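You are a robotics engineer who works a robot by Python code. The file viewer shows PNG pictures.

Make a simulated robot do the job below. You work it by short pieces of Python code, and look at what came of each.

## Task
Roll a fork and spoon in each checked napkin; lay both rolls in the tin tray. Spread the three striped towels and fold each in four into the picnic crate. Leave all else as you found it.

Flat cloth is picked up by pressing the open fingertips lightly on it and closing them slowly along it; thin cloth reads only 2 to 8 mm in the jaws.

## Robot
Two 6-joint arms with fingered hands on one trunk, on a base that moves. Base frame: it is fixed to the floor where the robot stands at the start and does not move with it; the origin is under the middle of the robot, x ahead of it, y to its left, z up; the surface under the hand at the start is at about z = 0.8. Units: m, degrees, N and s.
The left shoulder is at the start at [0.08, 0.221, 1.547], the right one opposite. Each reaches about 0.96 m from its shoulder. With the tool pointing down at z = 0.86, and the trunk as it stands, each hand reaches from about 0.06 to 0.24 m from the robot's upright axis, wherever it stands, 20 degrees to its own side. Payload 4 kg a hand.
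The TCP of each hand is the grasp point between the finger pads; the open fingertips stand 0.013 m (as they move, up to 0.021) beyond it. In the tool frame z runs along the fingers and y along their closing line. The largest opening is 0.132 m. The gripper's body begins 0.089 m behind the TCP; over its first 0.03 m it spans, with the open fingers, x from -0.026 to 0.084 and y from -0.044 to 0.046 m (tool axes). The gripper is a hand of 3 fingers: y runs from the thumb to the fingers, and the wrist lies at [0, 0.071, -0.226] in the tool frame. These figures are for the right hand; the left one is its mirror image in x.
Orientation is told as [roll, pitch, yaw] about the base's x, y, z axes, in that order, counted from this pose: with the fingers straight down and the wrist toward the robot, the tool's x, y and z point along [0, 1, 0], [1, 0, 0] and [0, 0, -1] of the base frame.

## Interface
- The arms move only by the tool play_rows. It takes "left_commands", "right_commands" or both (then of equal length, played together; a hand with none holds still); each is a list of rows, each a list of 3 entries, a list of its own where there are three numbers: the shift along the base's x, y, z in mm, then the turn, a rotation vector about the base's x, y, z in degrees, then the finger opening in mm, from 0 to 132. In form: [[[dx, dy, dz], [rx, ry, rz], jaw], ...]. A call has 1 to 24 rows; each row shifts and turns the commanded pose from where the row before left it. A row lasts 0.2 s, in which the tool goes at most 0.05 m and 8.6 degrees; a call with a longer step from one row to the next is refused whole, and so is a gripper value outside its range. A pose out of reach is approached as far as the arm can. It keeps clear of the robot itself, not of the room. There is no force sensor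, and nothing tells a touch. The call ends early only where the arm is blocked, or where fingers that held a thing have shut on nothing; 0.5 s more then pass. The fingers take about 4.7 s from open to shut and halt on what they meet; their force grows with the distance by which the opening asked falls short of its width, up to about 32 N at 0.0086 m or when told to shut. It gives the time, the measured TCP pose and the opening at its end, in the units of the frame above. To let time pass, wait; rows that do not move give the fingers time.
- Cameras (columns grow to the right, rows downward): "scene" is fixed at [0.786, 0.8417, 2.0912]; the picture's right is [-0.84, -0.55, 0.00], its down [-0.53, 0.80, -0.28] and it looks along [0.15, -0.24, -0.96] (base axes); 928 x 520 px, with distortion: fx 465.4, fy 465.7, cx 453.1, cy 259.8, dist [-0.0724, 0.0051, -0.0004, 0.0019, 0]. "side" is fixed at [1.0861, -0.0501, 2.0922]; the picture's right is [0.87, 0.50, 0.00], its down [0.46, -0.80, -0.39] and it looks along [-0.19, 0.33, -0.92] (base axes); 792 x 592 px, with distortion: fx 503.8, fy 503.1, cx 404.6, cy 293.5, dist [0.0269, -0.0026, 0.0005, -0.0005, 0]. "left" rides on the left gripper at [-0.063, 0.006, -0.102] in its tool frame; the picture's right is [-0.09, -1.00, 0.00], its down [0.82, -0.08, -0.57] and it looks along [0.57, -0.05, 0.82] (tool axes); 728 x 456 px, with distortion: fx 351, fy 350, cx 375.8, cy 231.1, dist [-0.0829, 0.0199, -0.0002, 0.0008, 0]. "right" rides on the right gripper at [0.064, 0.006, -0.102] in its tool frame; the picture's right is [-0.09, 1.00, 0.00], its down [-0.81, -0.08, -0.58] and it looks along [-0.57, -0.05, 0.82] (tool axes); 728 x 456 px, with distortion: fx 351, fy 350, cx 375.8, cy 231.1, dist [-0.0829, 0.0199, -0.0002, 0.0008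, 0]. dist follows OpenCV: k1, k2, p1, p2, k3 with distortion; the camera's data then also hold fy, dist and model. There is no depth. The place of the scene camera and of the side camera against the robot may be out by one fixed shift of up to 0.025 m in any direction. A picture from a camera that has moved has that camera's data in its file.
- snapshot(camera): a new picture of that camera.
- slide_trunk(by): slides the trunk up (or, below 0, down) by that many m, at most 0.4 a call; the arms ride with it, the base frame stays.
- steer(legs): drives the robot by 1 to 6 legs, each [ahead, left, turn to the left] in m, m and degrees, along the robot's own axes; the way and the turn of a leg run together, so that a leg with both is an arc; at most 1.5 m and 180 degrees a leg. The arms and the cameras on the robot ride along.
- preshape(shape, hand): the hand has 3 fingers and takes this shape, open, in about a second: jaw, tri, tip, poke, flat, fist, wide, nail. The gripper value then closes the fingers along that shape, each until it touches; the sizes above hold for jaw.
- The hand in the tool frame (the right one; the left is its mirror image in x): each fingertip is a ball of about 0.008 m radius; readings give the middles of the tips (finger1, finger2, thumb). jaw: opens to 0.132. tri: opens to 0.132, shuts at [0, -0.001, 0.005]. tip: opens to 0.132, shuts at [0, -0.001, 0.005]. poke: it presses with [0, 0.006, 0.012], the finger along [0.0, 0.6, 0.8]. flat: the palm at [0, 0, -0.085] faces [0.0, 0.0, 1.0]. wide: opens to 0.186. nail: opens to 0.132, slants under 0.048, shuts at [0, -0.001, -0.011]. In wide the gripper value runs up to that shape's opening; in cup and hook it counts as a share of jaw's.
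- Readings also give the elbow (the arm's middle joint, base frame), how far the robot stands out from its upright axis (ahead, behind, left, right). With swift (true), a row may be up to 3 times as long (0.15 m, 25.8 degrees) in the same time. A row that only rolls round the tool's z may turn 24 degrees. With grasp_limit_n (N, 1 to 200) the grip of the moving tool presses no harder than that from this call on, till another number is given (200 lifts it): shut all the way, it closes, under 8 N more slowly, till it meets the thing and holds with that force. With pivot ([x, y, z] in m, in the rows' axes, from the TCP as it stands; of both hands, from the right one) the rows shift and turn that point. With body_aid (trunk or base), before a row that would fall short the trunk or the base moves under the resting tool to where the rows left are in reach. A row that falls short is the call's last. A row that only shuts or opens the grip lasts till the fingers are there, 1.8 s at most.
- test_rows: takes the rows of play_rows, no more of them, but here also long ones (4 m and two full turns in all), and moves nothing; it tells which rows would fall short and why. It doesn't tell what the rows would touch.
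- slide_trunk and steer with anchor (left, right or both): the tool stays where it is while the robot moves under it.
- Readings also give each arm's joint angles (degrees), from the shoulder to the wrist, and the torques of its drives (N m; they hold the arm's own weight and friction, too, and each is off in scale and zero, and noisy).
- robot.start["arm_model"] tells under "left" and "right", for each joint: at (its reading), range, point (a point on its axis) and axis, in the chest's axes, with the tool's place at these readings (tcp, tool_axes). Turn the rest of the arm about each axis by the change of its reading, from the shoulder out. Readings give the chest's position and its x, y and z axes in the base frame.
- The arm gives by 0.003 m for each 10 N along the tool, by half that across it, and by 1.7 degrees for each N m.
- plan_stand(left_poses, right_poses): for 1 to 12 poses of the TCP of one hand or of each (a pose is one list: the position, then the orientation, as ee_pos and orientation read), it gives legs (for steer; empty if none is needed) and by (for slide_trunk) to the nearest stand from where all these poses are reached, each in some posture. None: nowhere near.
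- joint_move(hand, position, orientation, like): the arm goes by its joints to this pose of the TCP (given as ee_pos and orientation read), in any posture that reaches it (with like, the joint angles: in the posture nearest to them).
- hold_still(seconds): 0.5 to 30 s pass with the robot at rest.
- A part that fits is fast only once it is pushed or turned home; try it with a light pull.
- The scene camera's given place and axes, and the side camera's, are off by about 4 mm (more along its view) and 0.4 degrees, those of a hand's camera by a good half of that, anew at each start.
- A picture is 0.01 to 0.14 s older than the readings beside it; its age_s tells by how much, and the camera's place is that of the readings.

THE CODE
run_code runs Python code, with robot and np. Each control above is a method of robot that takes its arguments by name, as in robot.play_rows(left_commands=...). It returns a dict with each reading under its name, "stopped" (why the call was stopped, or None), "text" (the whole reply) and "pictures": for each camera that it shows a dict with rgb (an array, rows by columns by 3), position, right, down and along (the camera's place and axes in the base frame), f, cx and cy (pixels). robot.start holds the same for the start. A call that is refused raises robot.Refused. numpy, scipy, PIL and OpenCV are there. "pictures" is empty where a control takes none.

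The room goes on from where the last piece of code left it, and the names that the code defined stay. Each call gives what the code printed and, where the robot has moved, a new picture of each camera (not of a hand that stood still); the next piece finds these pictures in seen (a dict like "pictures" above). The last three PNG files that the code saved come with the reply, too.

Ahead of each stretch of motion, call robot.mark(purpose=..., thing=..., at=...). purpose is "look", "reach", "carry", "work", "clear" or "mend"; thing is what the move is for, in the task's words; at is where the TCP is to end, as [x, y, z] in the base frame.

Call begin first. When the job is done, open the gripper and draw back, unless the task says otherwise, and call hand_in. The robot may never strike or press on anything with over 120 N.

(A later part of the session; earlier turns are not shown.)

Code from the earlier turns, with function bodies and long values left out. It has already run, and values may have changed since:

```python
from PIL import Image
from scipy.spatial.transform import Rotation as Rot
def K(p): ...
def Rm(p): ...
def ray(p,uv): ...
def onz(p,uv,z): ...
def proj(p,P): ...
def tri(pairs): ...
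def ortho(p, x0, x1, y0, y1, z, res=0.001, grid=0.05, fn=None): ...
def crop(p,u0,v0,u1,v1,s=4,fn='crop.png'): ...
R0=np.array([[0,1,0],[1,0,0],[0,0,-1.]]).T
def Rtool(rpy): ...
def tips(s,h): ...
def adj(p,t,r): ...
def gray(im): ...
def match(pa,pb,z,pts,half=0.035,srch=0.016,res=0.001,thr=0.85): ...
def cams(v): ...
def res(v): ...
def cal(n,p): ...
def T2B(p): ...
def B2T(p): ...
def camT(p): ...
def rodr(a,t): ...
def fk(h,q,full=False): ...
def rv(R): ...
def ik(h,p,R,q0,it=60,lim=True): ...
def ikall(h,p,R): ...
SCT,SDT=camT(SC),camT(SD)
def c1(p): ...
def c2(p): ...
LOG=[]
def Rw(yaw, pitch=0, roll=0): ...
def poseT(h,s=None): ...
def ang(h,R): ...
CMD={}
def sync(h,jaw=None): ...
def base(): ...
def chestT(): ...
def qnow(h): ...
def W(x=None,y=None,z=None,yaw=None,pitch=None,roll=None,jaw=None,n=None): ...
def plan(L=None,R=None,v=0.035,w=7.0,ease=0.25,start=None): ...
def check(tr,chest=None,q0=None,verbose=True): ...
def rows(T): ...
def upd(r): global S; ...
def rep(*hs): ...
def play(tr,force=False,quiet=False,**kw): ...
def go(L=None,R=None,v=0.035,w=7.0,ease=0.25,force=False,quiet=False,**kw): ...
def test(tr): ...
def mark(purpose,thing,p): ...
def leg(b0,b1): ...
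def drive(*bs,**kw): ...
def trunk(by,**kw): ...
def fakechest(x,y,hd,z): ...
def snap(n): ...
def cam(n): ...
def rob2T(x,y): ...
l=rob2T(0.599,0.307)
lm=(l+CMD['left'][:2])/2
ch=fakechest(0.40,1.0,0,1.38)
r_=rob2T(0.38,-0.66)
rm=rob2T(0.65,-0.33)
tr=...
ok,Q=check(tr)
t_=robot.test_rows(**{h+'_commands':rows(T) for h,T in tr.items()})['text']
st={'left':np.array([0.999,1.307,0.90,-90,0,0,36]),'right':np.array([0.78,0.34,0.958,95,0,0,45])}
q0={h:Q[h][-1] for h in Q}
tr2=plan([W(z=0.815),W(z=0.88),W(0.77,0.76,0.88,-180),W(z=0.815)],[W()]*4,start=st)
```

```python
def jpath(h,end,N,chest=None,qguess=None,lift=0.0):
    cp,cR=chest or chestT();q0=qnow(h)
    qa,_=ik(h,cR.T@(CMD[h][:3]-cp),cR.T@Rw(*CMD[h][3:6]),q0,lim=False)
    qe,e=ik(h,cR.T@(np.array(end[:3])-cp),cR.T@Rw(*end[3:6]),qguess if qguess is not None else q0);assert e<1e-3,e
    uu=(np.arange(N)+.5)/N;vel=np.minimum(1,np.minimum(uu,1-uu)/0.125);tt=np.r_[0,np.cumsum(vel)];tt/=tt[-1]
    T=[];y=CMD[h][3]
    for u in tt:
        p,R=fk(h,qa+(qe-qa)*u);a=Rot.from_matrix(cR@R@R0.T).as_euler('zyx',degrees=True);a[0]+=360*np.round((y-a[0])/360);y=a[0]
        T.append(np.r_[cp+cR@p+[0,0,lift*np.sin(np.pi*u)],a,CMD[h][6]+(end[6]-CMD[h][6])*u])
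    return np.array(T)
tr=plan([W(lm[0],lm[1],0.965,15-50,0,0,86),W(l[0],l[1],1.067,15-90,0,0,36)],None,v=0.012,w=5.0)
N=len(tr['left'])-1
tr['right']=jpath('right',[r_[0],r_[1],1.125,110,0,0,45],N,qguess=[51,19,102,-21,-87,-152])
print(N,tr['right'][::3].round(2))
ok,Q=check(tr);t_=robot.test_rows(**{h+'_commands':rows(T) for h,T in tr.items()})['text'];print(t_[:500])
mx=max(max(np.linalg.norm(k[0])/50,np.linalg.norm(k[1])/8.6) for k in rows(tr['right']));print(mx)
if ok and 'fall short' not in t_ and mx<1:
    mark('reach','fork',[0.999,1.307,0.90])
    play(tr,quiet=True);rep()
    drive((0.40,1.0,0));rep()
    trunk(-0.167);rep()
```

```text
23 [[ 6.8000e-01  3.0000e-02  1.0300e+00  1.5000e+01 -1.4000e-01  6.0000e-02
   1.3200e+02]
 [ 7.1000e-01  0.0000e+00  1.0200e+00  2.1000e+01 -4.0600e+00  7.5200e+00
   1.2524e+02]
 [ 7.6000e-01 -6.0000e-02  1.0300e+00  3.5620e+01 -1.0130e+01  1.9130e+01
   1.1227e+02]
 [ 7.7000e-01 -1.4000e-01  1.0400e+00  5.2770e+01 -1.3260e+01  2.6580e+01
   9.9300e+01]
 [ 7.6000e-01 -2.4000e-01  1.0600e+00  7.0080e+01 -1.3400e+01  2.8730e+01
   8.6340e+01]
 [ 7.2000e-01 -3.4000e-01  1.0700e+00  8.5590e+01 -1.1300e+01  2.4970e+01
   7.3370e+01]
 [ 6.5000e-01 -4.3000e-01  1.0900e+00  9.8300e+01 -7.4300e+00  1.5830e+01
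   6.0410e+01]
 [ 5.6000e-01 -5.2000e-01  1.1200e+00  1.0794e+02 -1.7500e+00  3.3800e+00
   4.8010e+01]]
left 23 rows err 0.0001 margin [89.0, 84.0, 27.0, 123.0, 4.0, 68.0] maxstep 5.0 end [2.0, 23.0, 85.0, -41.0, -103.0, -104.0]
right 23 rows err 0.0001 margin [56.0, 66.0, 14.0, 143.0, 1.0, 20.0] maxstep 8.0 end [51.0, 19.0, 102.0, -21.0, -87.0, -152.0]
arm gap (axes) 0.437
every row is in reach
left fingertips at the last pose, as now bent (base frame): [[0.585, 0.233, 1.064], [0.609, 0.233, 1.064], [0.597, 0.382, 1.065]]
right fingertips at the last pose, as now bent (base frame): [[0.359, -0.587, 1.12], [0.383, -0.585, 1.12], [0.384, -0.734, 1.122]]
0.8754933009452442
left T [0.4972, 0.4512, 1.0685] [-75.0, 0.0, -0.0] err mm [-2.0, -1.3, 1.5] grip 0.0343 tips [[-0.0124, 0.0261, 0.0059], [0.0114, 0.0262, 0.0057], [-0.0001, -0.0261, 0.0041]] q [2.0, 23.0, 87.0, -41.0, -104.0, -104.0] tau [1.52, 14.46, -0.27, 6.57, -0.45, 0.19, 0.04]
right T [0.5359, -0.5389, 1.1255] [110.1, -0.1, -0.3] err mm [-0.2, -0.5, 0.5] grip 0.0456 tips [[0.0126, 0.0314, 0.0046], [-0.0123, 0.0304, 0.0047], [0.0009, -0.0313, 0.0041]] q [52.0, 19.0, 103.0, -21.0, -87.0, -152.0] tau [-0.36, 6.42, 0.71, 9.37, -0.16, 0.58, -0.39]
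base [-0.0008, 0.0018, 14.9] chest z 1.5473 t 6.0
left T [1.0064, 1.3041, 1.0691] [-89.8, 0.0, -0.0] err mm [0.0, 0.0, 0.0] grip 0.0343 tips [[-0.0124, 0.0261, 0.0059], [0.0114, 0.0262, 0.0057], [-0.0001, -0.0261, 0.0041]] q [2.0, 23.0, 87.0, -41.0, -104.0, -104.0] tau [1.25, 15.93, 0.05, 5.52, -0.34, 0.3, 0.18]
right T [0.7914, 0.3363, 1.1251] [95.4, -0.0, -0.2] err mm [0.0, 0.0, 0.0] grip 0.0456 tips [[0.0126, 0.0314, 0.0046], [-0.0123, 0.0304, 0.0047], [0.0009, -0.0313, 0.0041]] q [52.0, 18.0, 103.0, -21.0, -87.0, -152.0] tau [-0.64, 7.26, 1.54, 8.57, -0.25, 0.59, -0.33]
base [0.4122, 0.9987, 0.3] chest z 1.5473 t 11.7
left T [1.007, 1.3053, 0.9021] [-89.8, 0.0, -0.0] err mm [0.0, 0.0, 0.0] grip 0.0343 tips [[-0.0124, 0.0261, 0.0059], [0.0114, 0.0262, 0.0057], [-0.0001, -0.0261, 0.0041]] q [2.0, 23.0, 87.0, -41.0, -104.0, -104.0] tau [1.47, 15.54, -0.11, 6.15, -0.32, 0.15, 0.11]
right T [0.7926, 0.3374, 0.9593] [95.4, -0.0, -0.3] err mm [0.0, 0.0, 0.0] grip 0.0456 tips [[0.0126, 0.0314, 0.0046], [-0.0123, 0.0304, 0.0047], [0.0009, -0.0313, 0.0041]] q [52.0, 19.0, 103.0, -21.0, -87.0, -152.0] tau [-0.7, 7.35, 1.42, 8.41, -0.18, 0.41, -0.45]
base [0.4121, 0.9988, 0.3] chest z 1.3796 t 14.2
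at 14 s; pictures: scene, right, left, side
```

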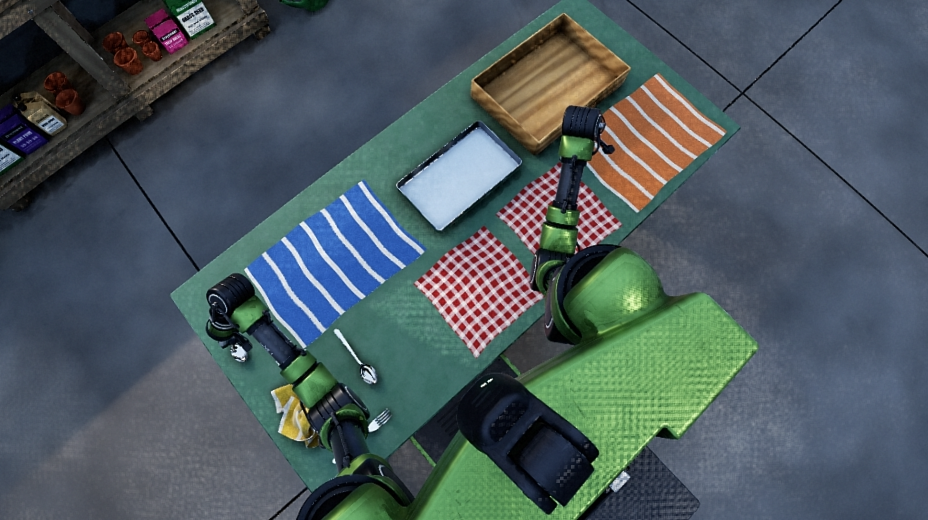

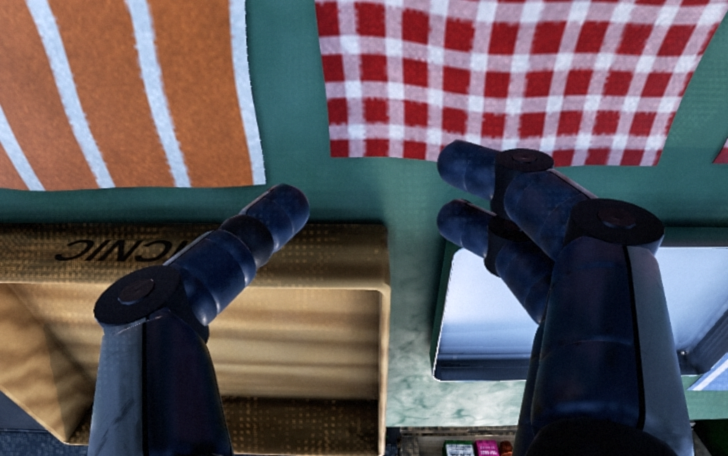

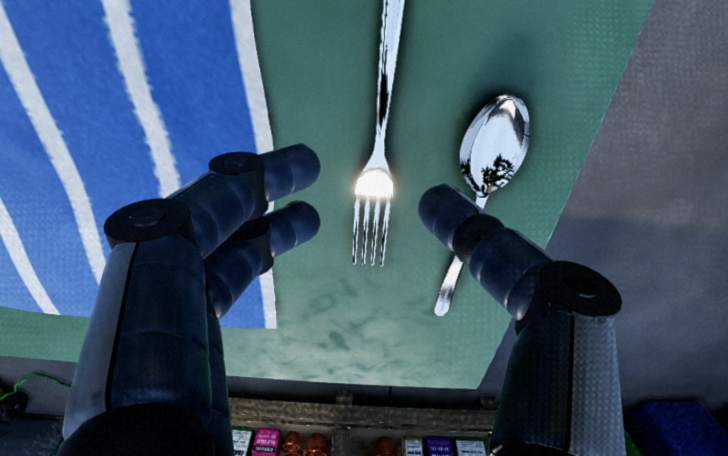

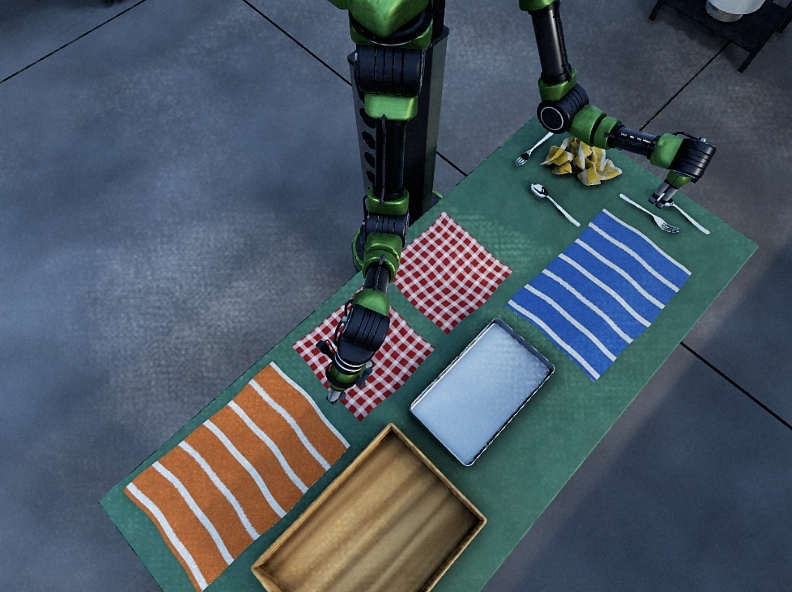

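```python
cl,cr=cam('left'),cam('right')
for n,uv,a,b in [('f2 neck',(380,143),(332,213),(765,528)),('f2 tip',(368,264),(246,106),(895,603)),('sp2 end',(440,315),(101,100),(1047,617)),('sp2 neck',(481,199),(212,267),(866,474)),('sp2 tip',(509,95),(268,358),(780,410))]:
    X,e=tri([(SCT,c1(a)),(SDT,c2(b)),(cl,uv)]);print(n,X.round(4),np.round(e,4),onz(cl,uv,X[2]).round(4))
print(onz(cl,[(394,0),(386,70),(383,110)],0.810).round(4))
Ma=match(cr,SDT,0.8015,[(0.83,0.32),(0.79,0.36),(0.79,0.45),(0.82,0.55),(0.85,0.245),(0.85,0.18),(0.85,0.11)],half=0.02,srch=0.012,thr=0.7)
for m in Ma: print(np.round(m[2],4))
print('blue corner',onz(cl,(277,329),0.8015).round(4),onz(SDT,(691,274),0.8015).round(4))
a=ortho(cl,0.92,1.22,1.15,1.45,0.8015,0.0005,0.05);b=ortho(SDT,0.92,1.22,1.15,1.45,0.8015,0.0005,0.05)
Image.fromarray(np.hstack([a,b])).save('a.png')
a=ortho(cr,0.68,0.95,0.05,0.65,0.8015,0.0006,0.05);b=ortho(SDT,0.68,0.95,0.05,0.65,0.8015,0.0006,0.05)
Image.fromarray(np.vstack([a,b])).save('b.png')
```

```text
f2 neck [1.0206 1.3083 0.8104] [0.0034 0.0006 0.0029] [[1.0176 1.3091 0.8104]]
f2 tip [1.1013 1.3089 0.8206] [0.0007 0.0003 0.0006] [[1.1011 1.3094 0.8206]]
sp2 end [1.1684 1.3759 0.8028] [0.0012 0.0005 0.0009] [[1.1678 1.3766 0.8028]]
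sp2 neck [1.0417 1.3736 0.8193] [0.0011 0.0011 0.0016] [[1.0435 1.3739 0.8193]]
sp2 tip [0.9809 1.3767 0.8166] [0.0026 0.0008 0.0033] [[0.9817 1.3733 0.8166]]
[[0.9456 1.3082 0.81  ]
 [0.9776 1.308  0.81  ]
 [0.9985 1.3088 0.81  ]]
[8.3e-01 3.2e-01 6.0e-04 5.0e-04 9.9e-01]
[7.90e-01 3.60e-01 3.00e-04 6.00e-04 9.94e-01]
[7.900e-01 4.500e-01 2.000e-04 1.200e-03 9.937e-01]
[8.200e-01 5.500e-01 3.000e-04 1.300e-03 9.913e-01]
[8.500e-01 2.450e-01 0.000e+00 3.000e-04 9.677e-01]
[ 8.500e-01  1.800e-01  8.000e-04 -7.000e-04  9.961e-01]
[ 8.50e-01  1.10e-01  8.00e-04 -1.20e-03  9.89e-01]
blue corner [[1.2022 1.2356 0.8015]] [[1.204  1.2287 0.8015]]
at 14 s; pictures: a.png, b.png
```

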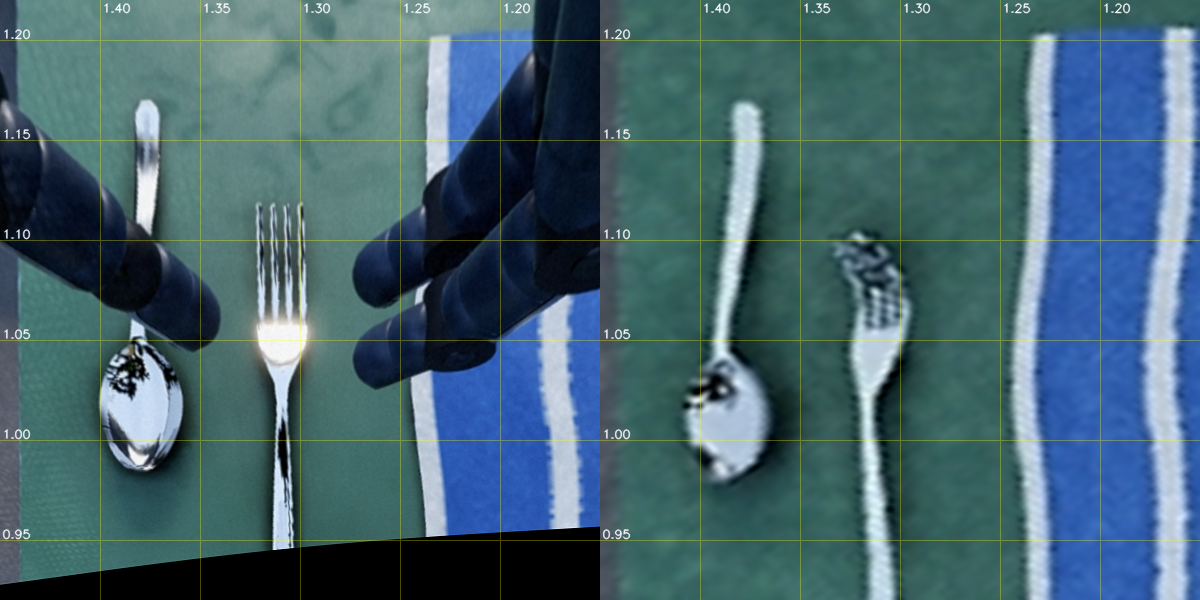

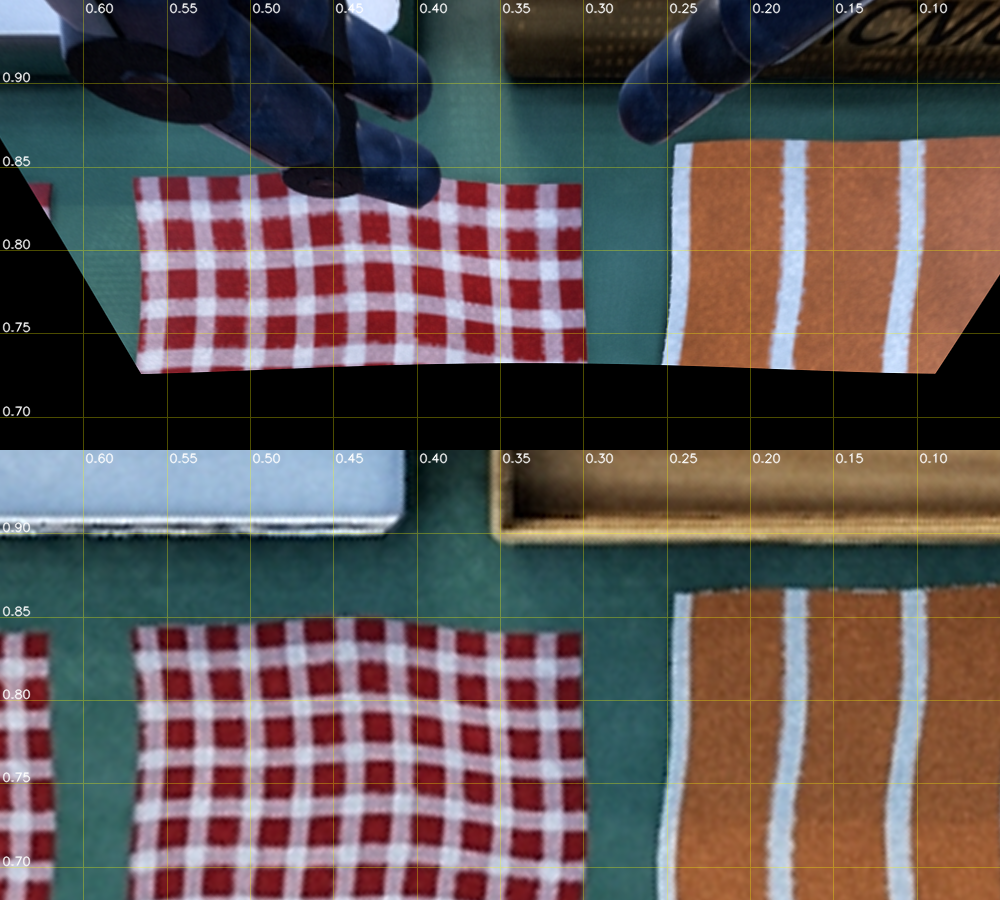

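```python
mark('reach','fork',[0.999,1.3087,0.8145])
go([W(0.999,1.3087,0.84,-90,0,0,30),W(z=0.8145,jaw=26,n=2)],v=0.03);rep('left')
def grip(jl=None,jr=None,n=1,**kw):
    tr={}
    for h,j in(('left',jl),('right',jr)):
        if j is None: continue
        a=CMD[h].copy();b=a.copy();b[6]=j;tr[h]=np.linspace(a,b,n+1)
    return play(tr,quiet=True,force=True,**kw)
grip(0,grasp_limit_n=14);rep('left')
```

```text
left 5 rows err 0.0001 margin [105.0, 87.0, 61.0, 123.0, 12.0, 68.0] maxstep 3.0 end [2.0, 21.0, 75.0, -40.0, -93.0, -96.0]
left T [0.9987, 1.3089, 0.8141] [-89.8, 0.0, -0.0] err mm [-0.3, 0.2, -0.4] grip 0.0269 tips [[-0.0118, 0.02, 0.0054], [0.0119, 0.0205, 0.0056], [0.0007, -0.0216, 0.0035]] q [2.0, 20.0, 77.0, -40.0, -93.0, -96.0] tau [2.06, 13.64, -0.44, 6.1, -0.27, 0.28, 0.15]
base [0.4121, 0.9988, 0.3] chest z 1.3799 t 15.6
left T [0.9986, 1.3088, 0.8144] [-89.7, 0.0, -0.0] err mm [-0.4, 0.1, -0.1] grip 0.0039 tips [[-0.0121, 0.0098, 0.005], [0.0121, 0.0089, 0.0058], [0.0003, -0.0097, 0.0034]] q [2.0, 20.0, 77.0, -40.0, -93.0, -96.0] tau [0.95, 13.12, 0.17, 5.5, -0.26, 0.15, 0.2]
base [0.4121, 0.9988, 0.3] chest z 1.3799 t 17.2
at 17 s; pictures: scene, left, side
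```

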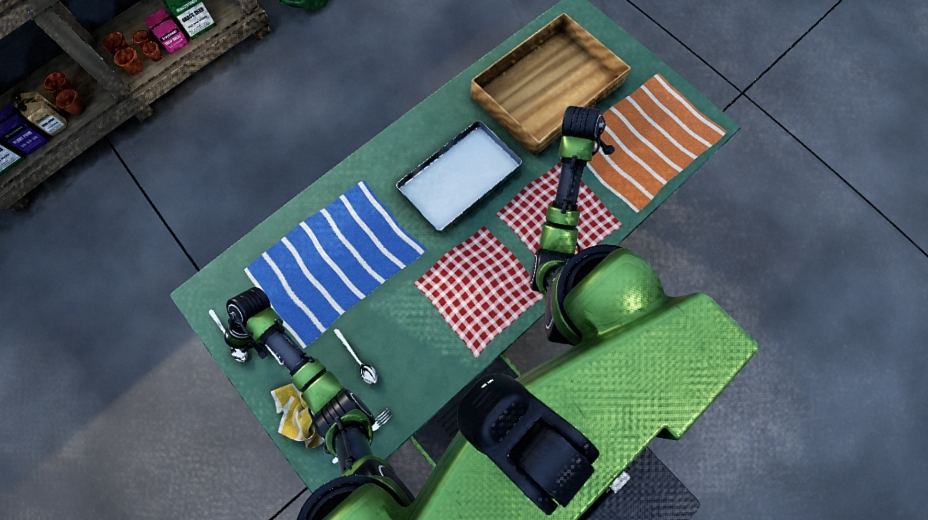

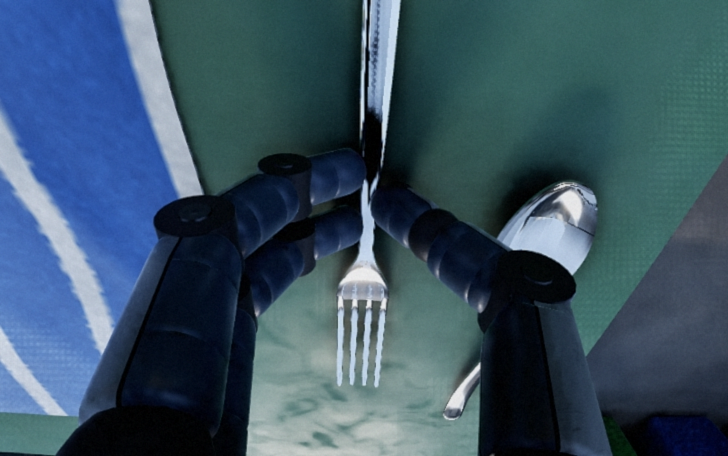

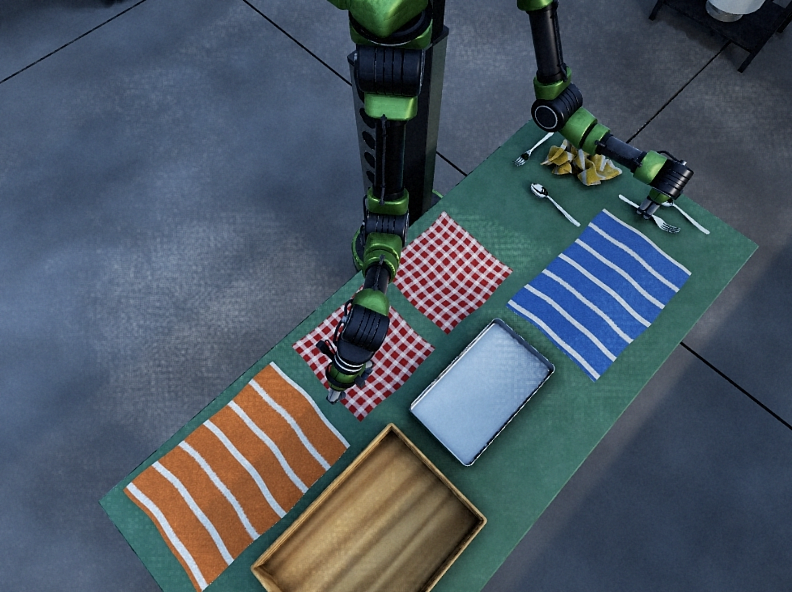

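```python
mark('carry','fork',[0.736,0.7615,0.818])
go([W(z=0.835,n=2.5),W(0.985,1.27,0.875,-96),W(0.78,0.84,0.875,-170),W(0.736,0.7615,0.842,-180,n=3)],v=0.04,w=7);rep('left')
```

```text
left 22 rows err 0.0001 margin [38.0, 72.0, 41.0, 123.0, 15.0, 54.0] maxstep 8.0 end [-69.0, 17.0, 86.0, -37.0, -86.0, -114.0]
STOPPED: stopped in row 12 (left hand): the held thing left the tool; the commanded pose is now the measured one
time: 20.0
left_ee_pos: [1.1327, 0.791, 0.8743]
left_orientation: [-0.1, 0.0, -148.2]
left_grip_width: 0.0
left_shape: jaw
left_fingertips: [[-0.0114, 0.006, 0.0039], [0.0119, 0.0056, 0.0051], [0.0007, -0.0054, 0.0029]]
left_joint angles: [-31.1, 5.7, 0.0, 105.9, -39.4, -98.8, -113.0]
left_joint torques: [1.5, 10.44, -0.16, 5.32, -0.31, 0.34, 0.2]
left_elbow: [0.84, 0.9939, 1.011]
right_ee_pos: [0.8521, 0.1205, 0.9583]
right_orientation: [0.0, 0.3, 80.4]
right_grip_width: 0.0456
right_shape: jaw
right_fingertips: [[0.0126, 0.0314, 0.0046], [-0.0123, 0.0304, 0.0047], [0.0009, -0.0313, 0.0041]]

Traceback (most recent call last):
  File "code16", line 3, in <module>
    go([W(z=0.835,n=2.5),W(0.985,1.27,0.875,-96),W(0.78,0.84,0.875,-170),W(0.736,0.7615,0.842,-180,n=3)],v=0.04,w=7);rep('left')
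    ~~^^^^^^^^^^^^^^^^^^^^^^^^^^^^^^^^^^^^^^^^^^^^^^^^^^^^^^^^^^^^^^^^^^^^^^^^^^^^^^^^^^^^^^^^^^^^^^^^^^^^^^^^^^^^^^
  File "code9", line 95, in go
    def go(L=None,R=None,v=0.035,w=7.0,ease=0.25,force=False,quiet=False,**kw): return play(plan(L,R,v,w,ease),force,quiet,**kw)
                                                                                       ~~~~^^^^^^^^^^^^^^^^^^^^^^^^^^^^^^^^^^^^^
  File "code9", line 93, in play
    raise RuntimeError('stopped')
RuntimeError: stopped
at 20 s; pictures: scene, left, side
```

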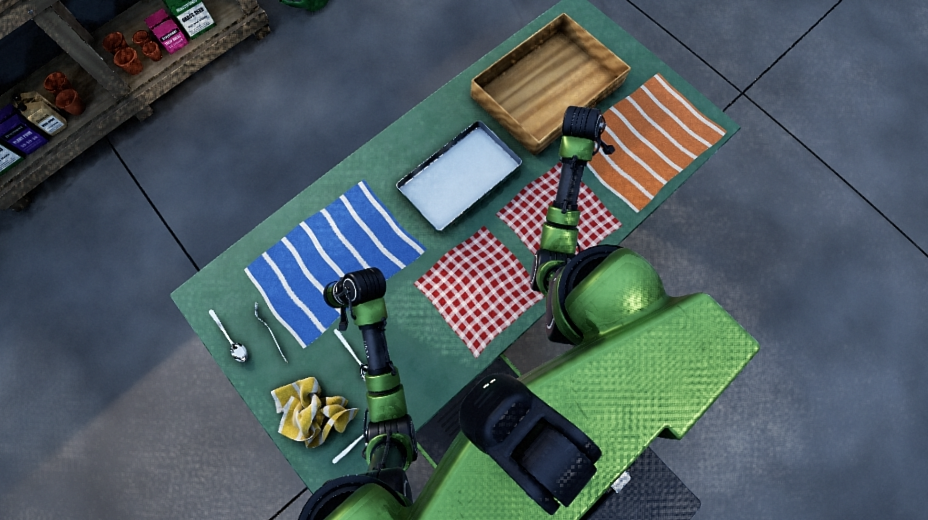

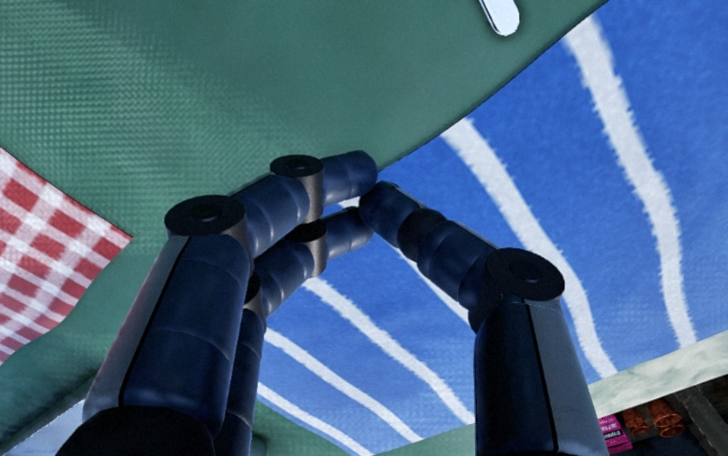

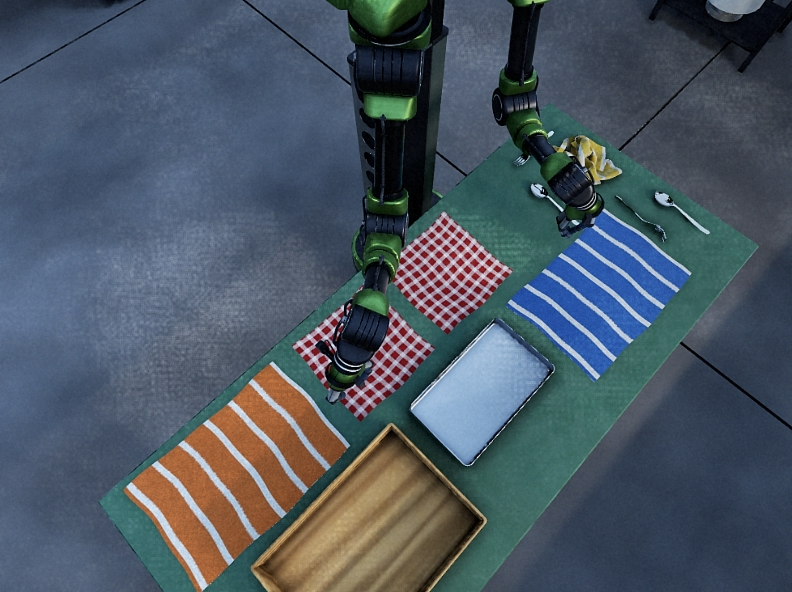

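```python
a_,b_=snap('scene'),snap('side')
A=crop(a_,230,285,320,375,8,None);B=crop(b_,600,170,690,260,8,None)
Image.fromarray(np.hstack([A,B])).save('a.png')
a=ortho(a_,0.88,1.2,1.2,1.42,0.806,0.0005,0.05);b=ortho(b_,0.88,1.2,1.2,1.42,0.806,0.0005,0.05)
Image.fromarray(np.hstack([a,b])).save('b.png')
print(LOG[-2]['left_fingertips'])
```

```text
[[-0.0121, 0.0098, 0.005], [0.0121, 0.0089, 0.0058], [0.0003, -0.0097, 0.0034]]
at 20 s; pictures: a.png, b.png
```

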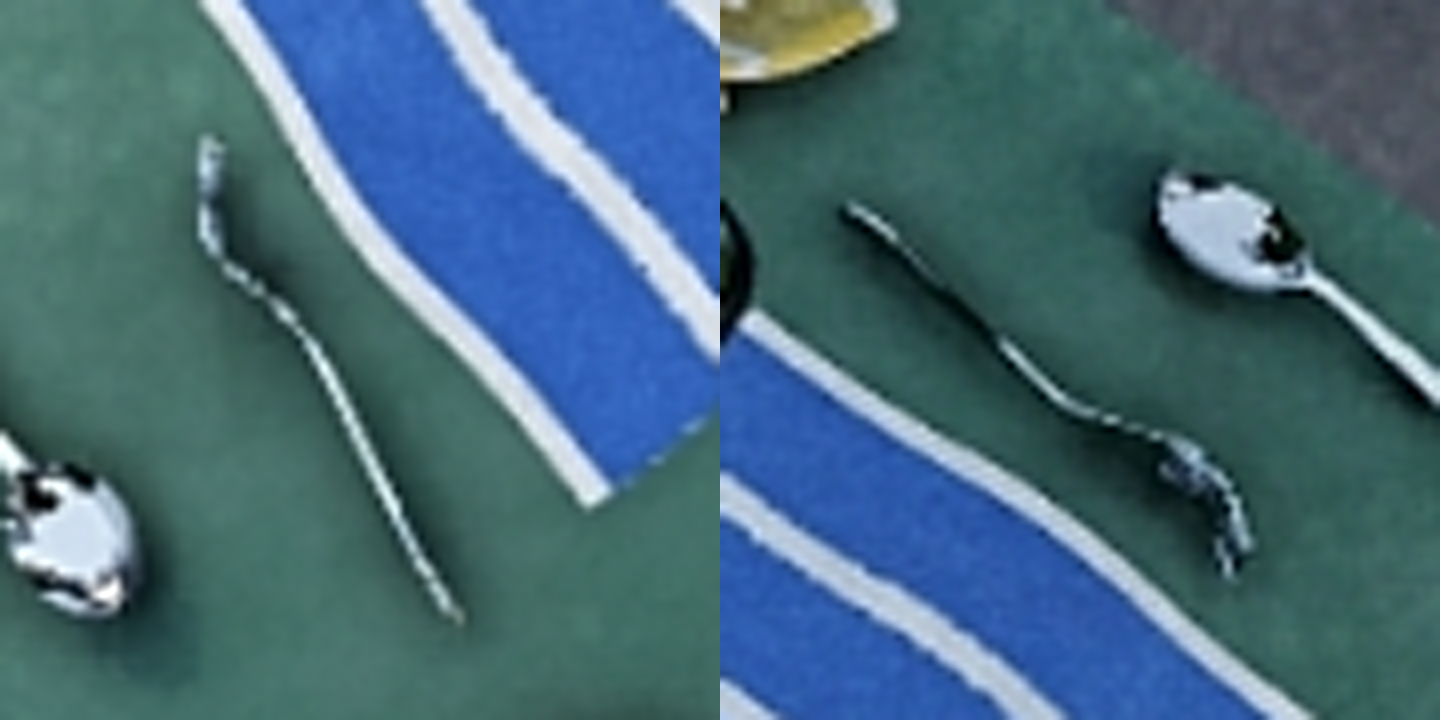

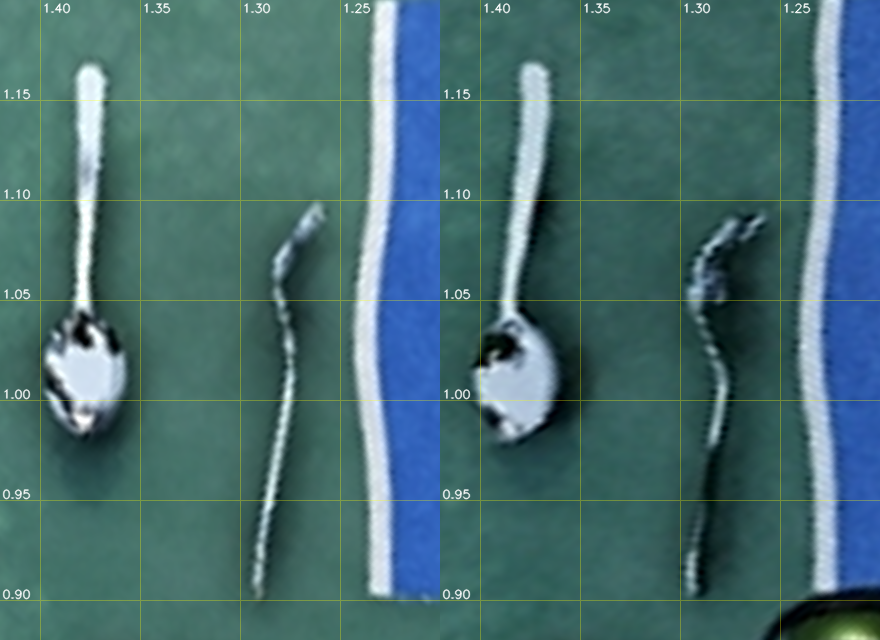

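```python
mark('mend','fork',[0.998,1.276,0.813])
go([W(0.975,1.24,0.872,-101,0,0,22),W(0.998,1.276,0.845,-95,0,0,22,n=2)],v=0.04,w=7);rep('left')
cl=snap('left');ortho(cl,0.93,1.15,1.2,1.42,0.811,0.0003,0.025,'a.png');
```

```text
left 9 rows err 0.0000 margin [76.0, 72.0, 42.0, 124.0, 15.0, 59.0] maxstep 6.0 end [-1.0, 20.0, 82.0, -40.0, -96.0, -100.0]
left T [0.9974, 1.2762, 0.8453] [-95.2, 0.2, -0.1] err mm [-0.6, 0.2, 0.3] grip 0.0203 tips [[-0.0123, 0.0193, 0.0057], [0.0122, 0.019, 0.006], [-0.0004, -0.0192, 0.0041]] q [-1.0, 19.0, 83.0, -40.0, -97.0, -101.0] tau [1.67, 14.09, -0.38, 6.45, -0.42, 0.25, 0.19]
base [0.4121, 0.9988, 0.3] chest z 1.3799 t 22.3
at 22 s; pictures: scene, left, side, a.png
```

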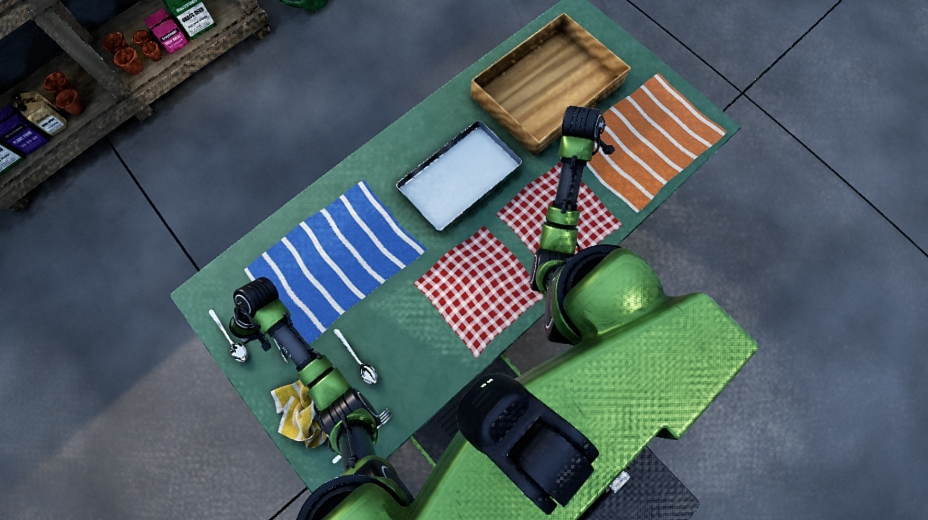

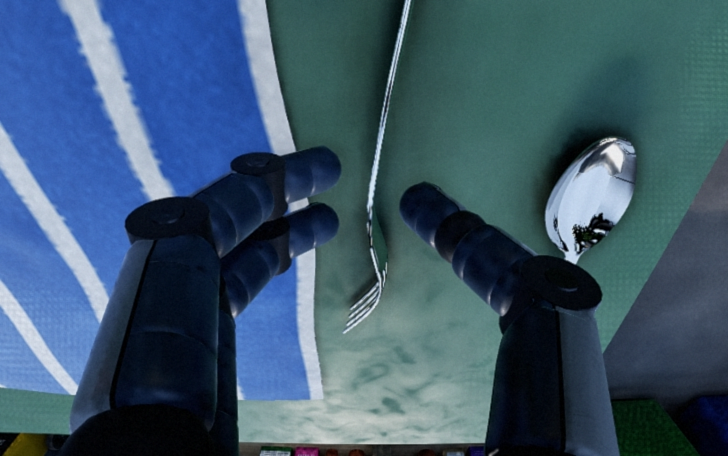

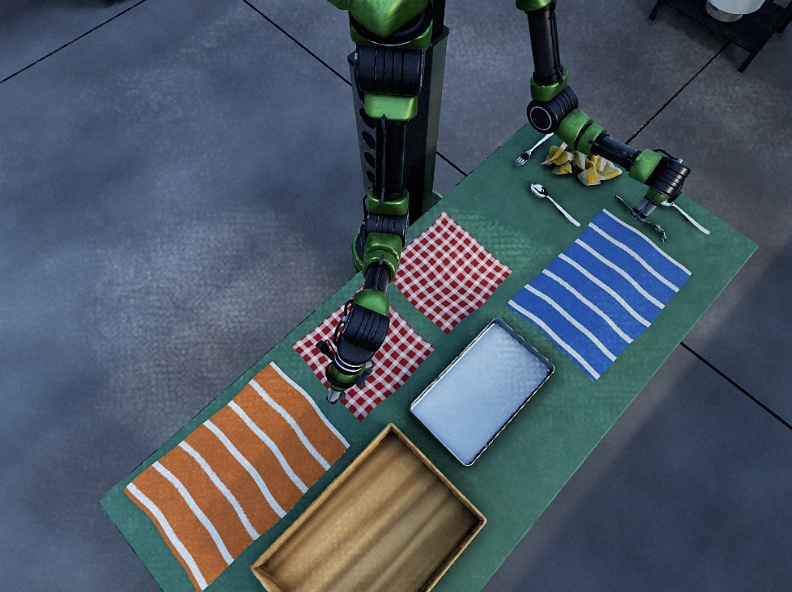

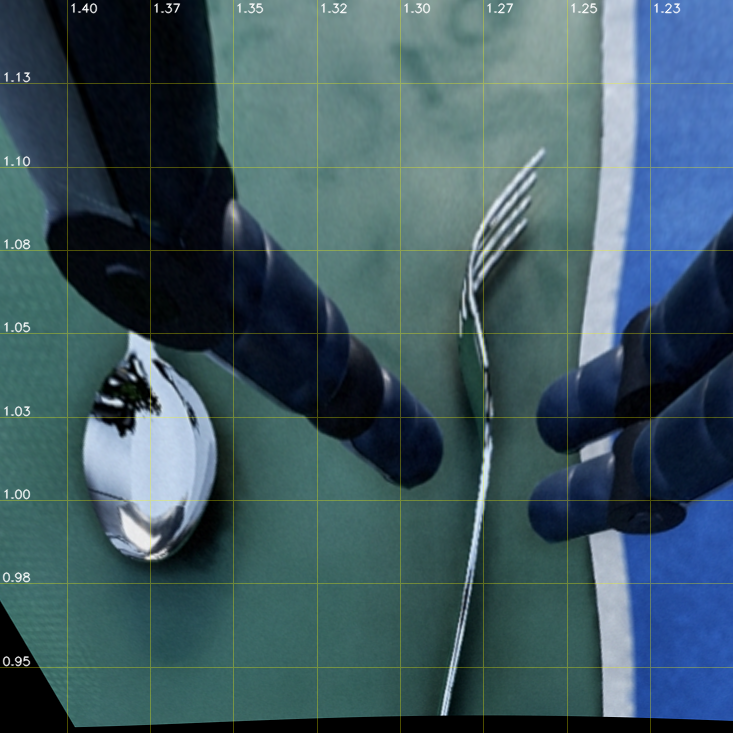

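```python
go([W(0.998,1.2765,0.812,-97,0,0,18)],v=0.012);rep('left')
grip(0,grasp_limit_n=6);rep('left');Image.fromarray(snap('left')['rgb']).save('a.png')
mark('carry','fork',[0.736,0.7615,0.818])
go([W(z=0.836)],v=0.008);rep('left')
```

```text
left 4 rows err 0.0001 margin [106.0, 85.0, 65.0, 124.0, 19.0, 72.0] maxstep 1.0 end [-1.0, 19.0, 77.0, -40.0, -91.0, -99.0]
left T [0.9977, 1.2769, 0.8142] [-96.8, 0.2, 0.1] err mm [-0.3, 0.4, 2.2] grip 0.0175 tips [[-0.0123, 0.0171, 0.0052], [0.0119, 0.0175, 0.0057], [0.0004, -0.0181, 0.0046]] q [-1.0, 18.0, 79.0, -40.0, -92.0, -99.0] tau [0.98, 12.58, 0.27, 4.83, 0.06, 0.46, 0.25]
base [0.4121, 0.9988, 0.3] chest z 1.3801 t 23.5
left T [0.9982, 1.277, 0.8139] [-96.9, 0.1, 0.1] err mm [0.2, 0.5, 1.9] grip 0.0 tips [[-0.0123, 0.0082, 0.0045], [0.0123, 0.0073, 0.0053], [-0.0011, -0.009, 0.0039]] q [-1.0, 18.0, 79.0, -40.0, -92.0, -99.0] tau [1.84, 12.23, 0.39, 5.26, 0.09, 0.28, 0.18]
base [0.4121, 0.9988, 0.3] chest z 1.3799 t 24.9
left 4 rows err 0.0001 margin [106.0, 85.0, 66.0, 124.0, 21.0, 71.0] maxstep 1.0 end [-1.0, 19.0, 81.0, -40.0, -94.0, -101.0]
left T [0.9976, 1.2764, 0.8364] [-96.9, 0.2, 0.0] err mm [-0.4, -0.1, 0.4] grip 0.0 tips [[-0.0123, 0.0082, 0.0045], [0.0117, 0.0072, 0.0058], [-0.0011, -0.009, 0.0039]] q [-1.0, 18.0, 82.0, -40.0, -95.0, -102.0] tau [1.54, 14.51, -0.07, 6.5, -0.42, 0.18, 0.04]
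base [0.4121, 0.9988, 0.3] chest z 1.3799 t 26.2
at 26 s; pictures: scene, left, side, a.png
```

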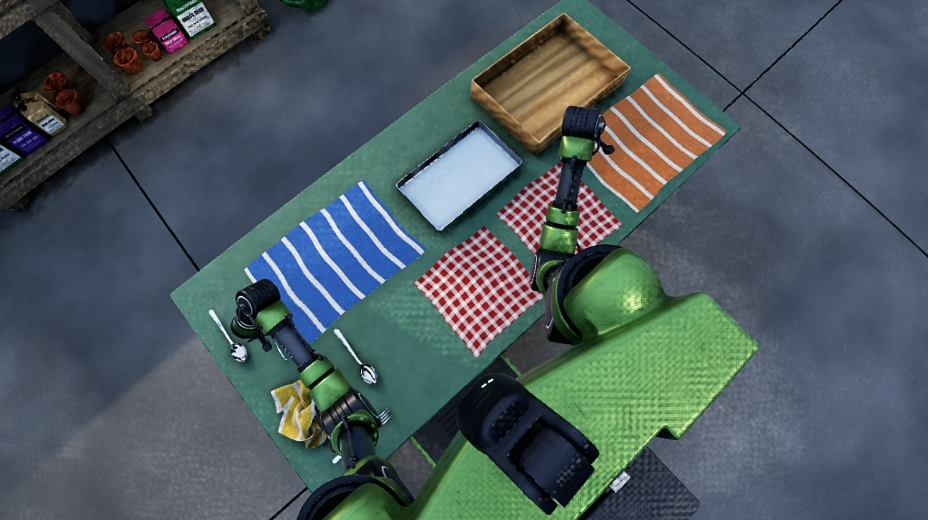

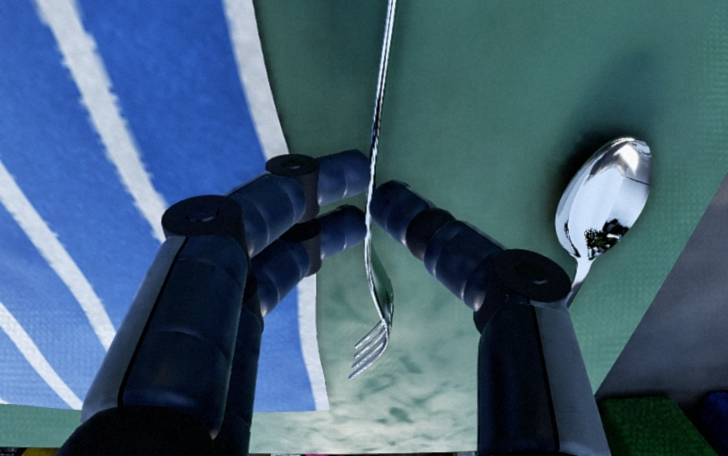

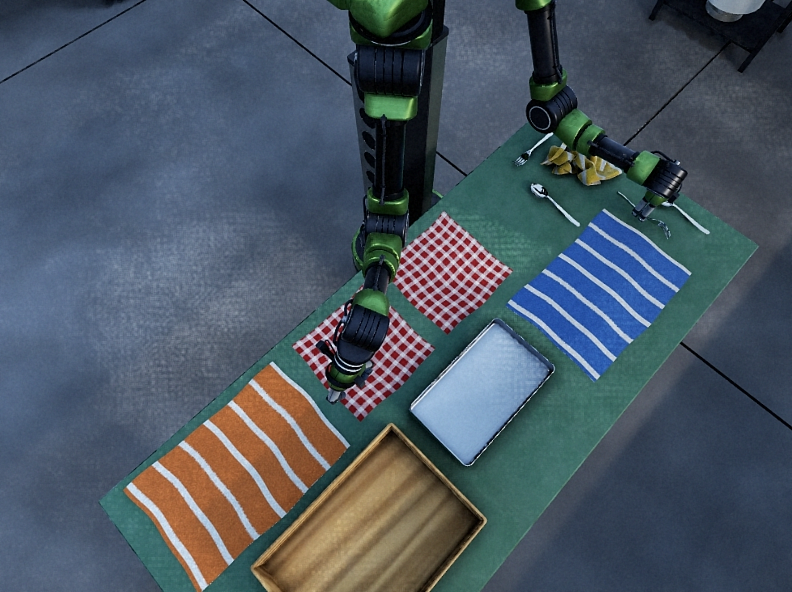

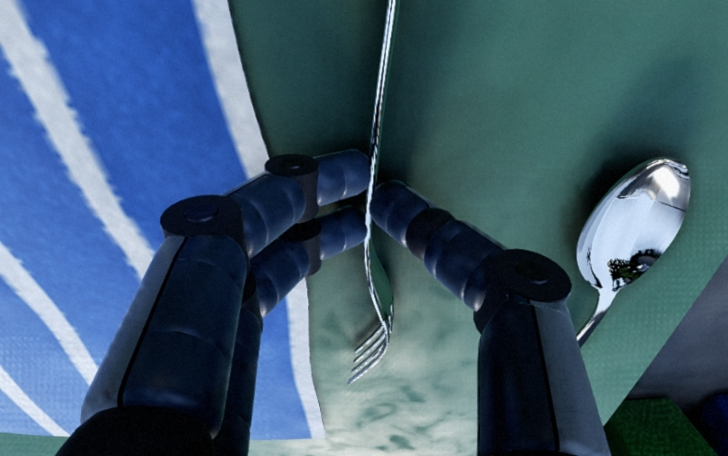

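```python
tr=plan([W(0.985,1.24,0.868,-104),W(0.775,0.84,0.868,-170,22),W(0.733,0.7585,0.838,-180,32,n=3),W(z=0.8205,n=2)],v=0.036,w=6.5)
play(tr);rep('left')
```

```text
left 22 rows err 0.0001 margin [51.0, 75.0, 46.0, 124.0, 13.0, 48.0] maxstep 7.0 end [-56.0, 27.0, 67.0, -7.0, -89.0, -124.0]
left T [0.7324, 0.7579, 0.8212] [-180.1, 32.0, 0.2] err mm [-0.6, -0.6, 0.7] grip 0.0 tips [[-0.0123, 0.0082, 0.0045], [0.0125, 0.0071, 0.0051], [-0.0011, -0.009, 0.0039]] q [-57.0, 27.0, 68.0, -7.0, -90.0, -124.0] tau [1.72, 16.36, 0.35, 5.53, 0.12, 0.28, 0.05]
base [0.4121, 0.9988, 0.3] chest z 1.3799 t 30.8
at 31 s; pictures: scene, left, side
```

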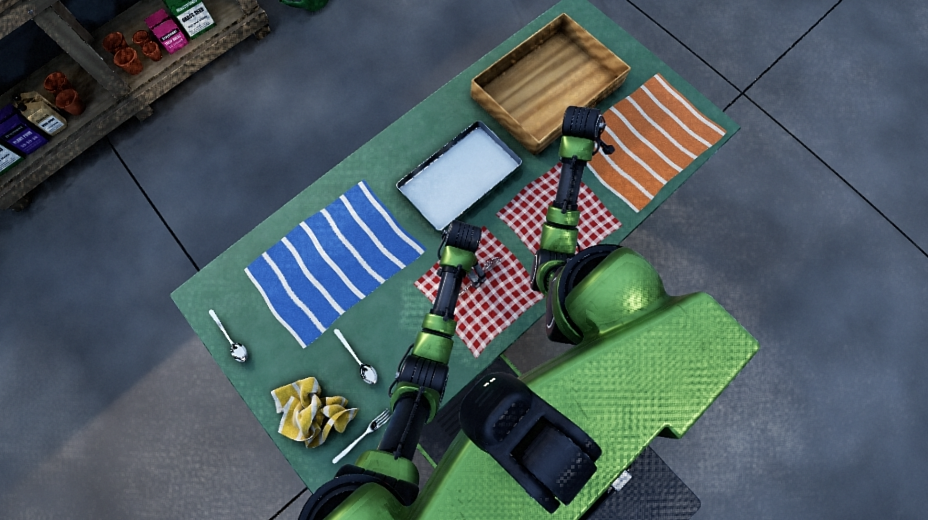

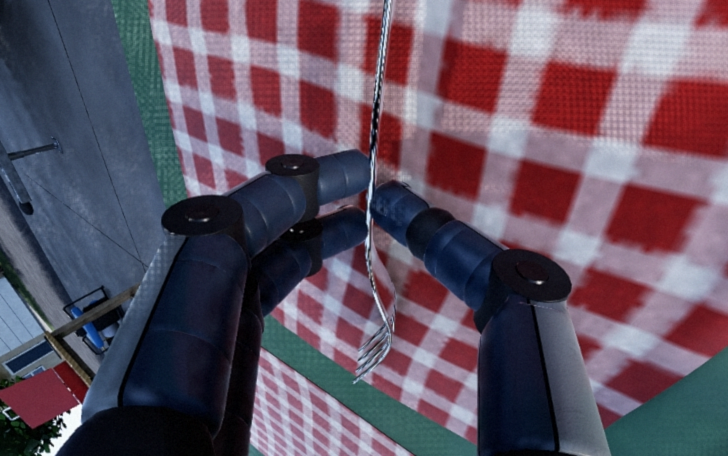

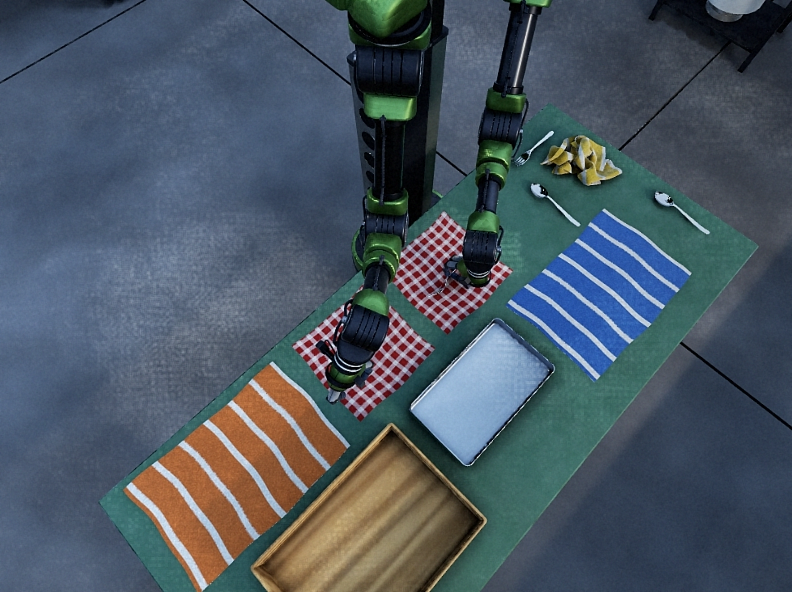

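```python
mark('clear','fork',[0.74,0.76,0.84])
go([W(0.735,None,0.8265,jaw=20,n=4)],ease=0,quiet=True)
mark('reach','spoon',[1.066,1.374,0.815])
go([W(0.742,0.762,0.85,-179,28,jaw=26,n=2),W(0.80,0.86,0.875,-166,20),W(1.04,1.33,0.872,-96,2),W(1.066,1.3745,0.85,-90,0,0,26,n=2.5)],v=0.044,w=7.5);rep('left')
a_,b_=snap('scene'),snap('side');cl=snap('left')
a=ortho(a_,0.55,0.9,0.58,0.93,0.803,0.0006,0.05);b=ortho(b_,0.55,0.9,0.58,0.93,0.803,0.0006,0.05)
Image.fromarray(np.hstack([a,b])).save('a.png')
ortho(cl,0.97,1.2,1.28,1.46,0.816,0.0003,0.02,'b.png');
```

```text
left 25 rows err 0.0001 margin [50.0, 79.0, 50.0, 125.0, 12.0, 48.0] maxstep 6.0 end [9.0, 34.0, 59.0, -39.0, -87.0, -99.0]
left T [1.0657, 1.3747, 0.8504] [-90.1, 0.0, -0.0] err mm [-0.3, 0.2, 0.4] grip 0.025 tips [[-0.012, 0.0209, 0.0052], [0.0113, 0.0217, 0.0064], [-0.0002, -0.0222, 0.0041]] q [8.0, 33.0, 62.0, -39.0, -88.0, -100.0] tau [1.48, 18.3, 0.56, 5.99, -0.43, 0.3, 0.15]
base [0.4121, 0.9988, 0.3] chest z 1.3799 t 38.3
at 38 s; pictures: scene, left, side, a.png, b.png
```

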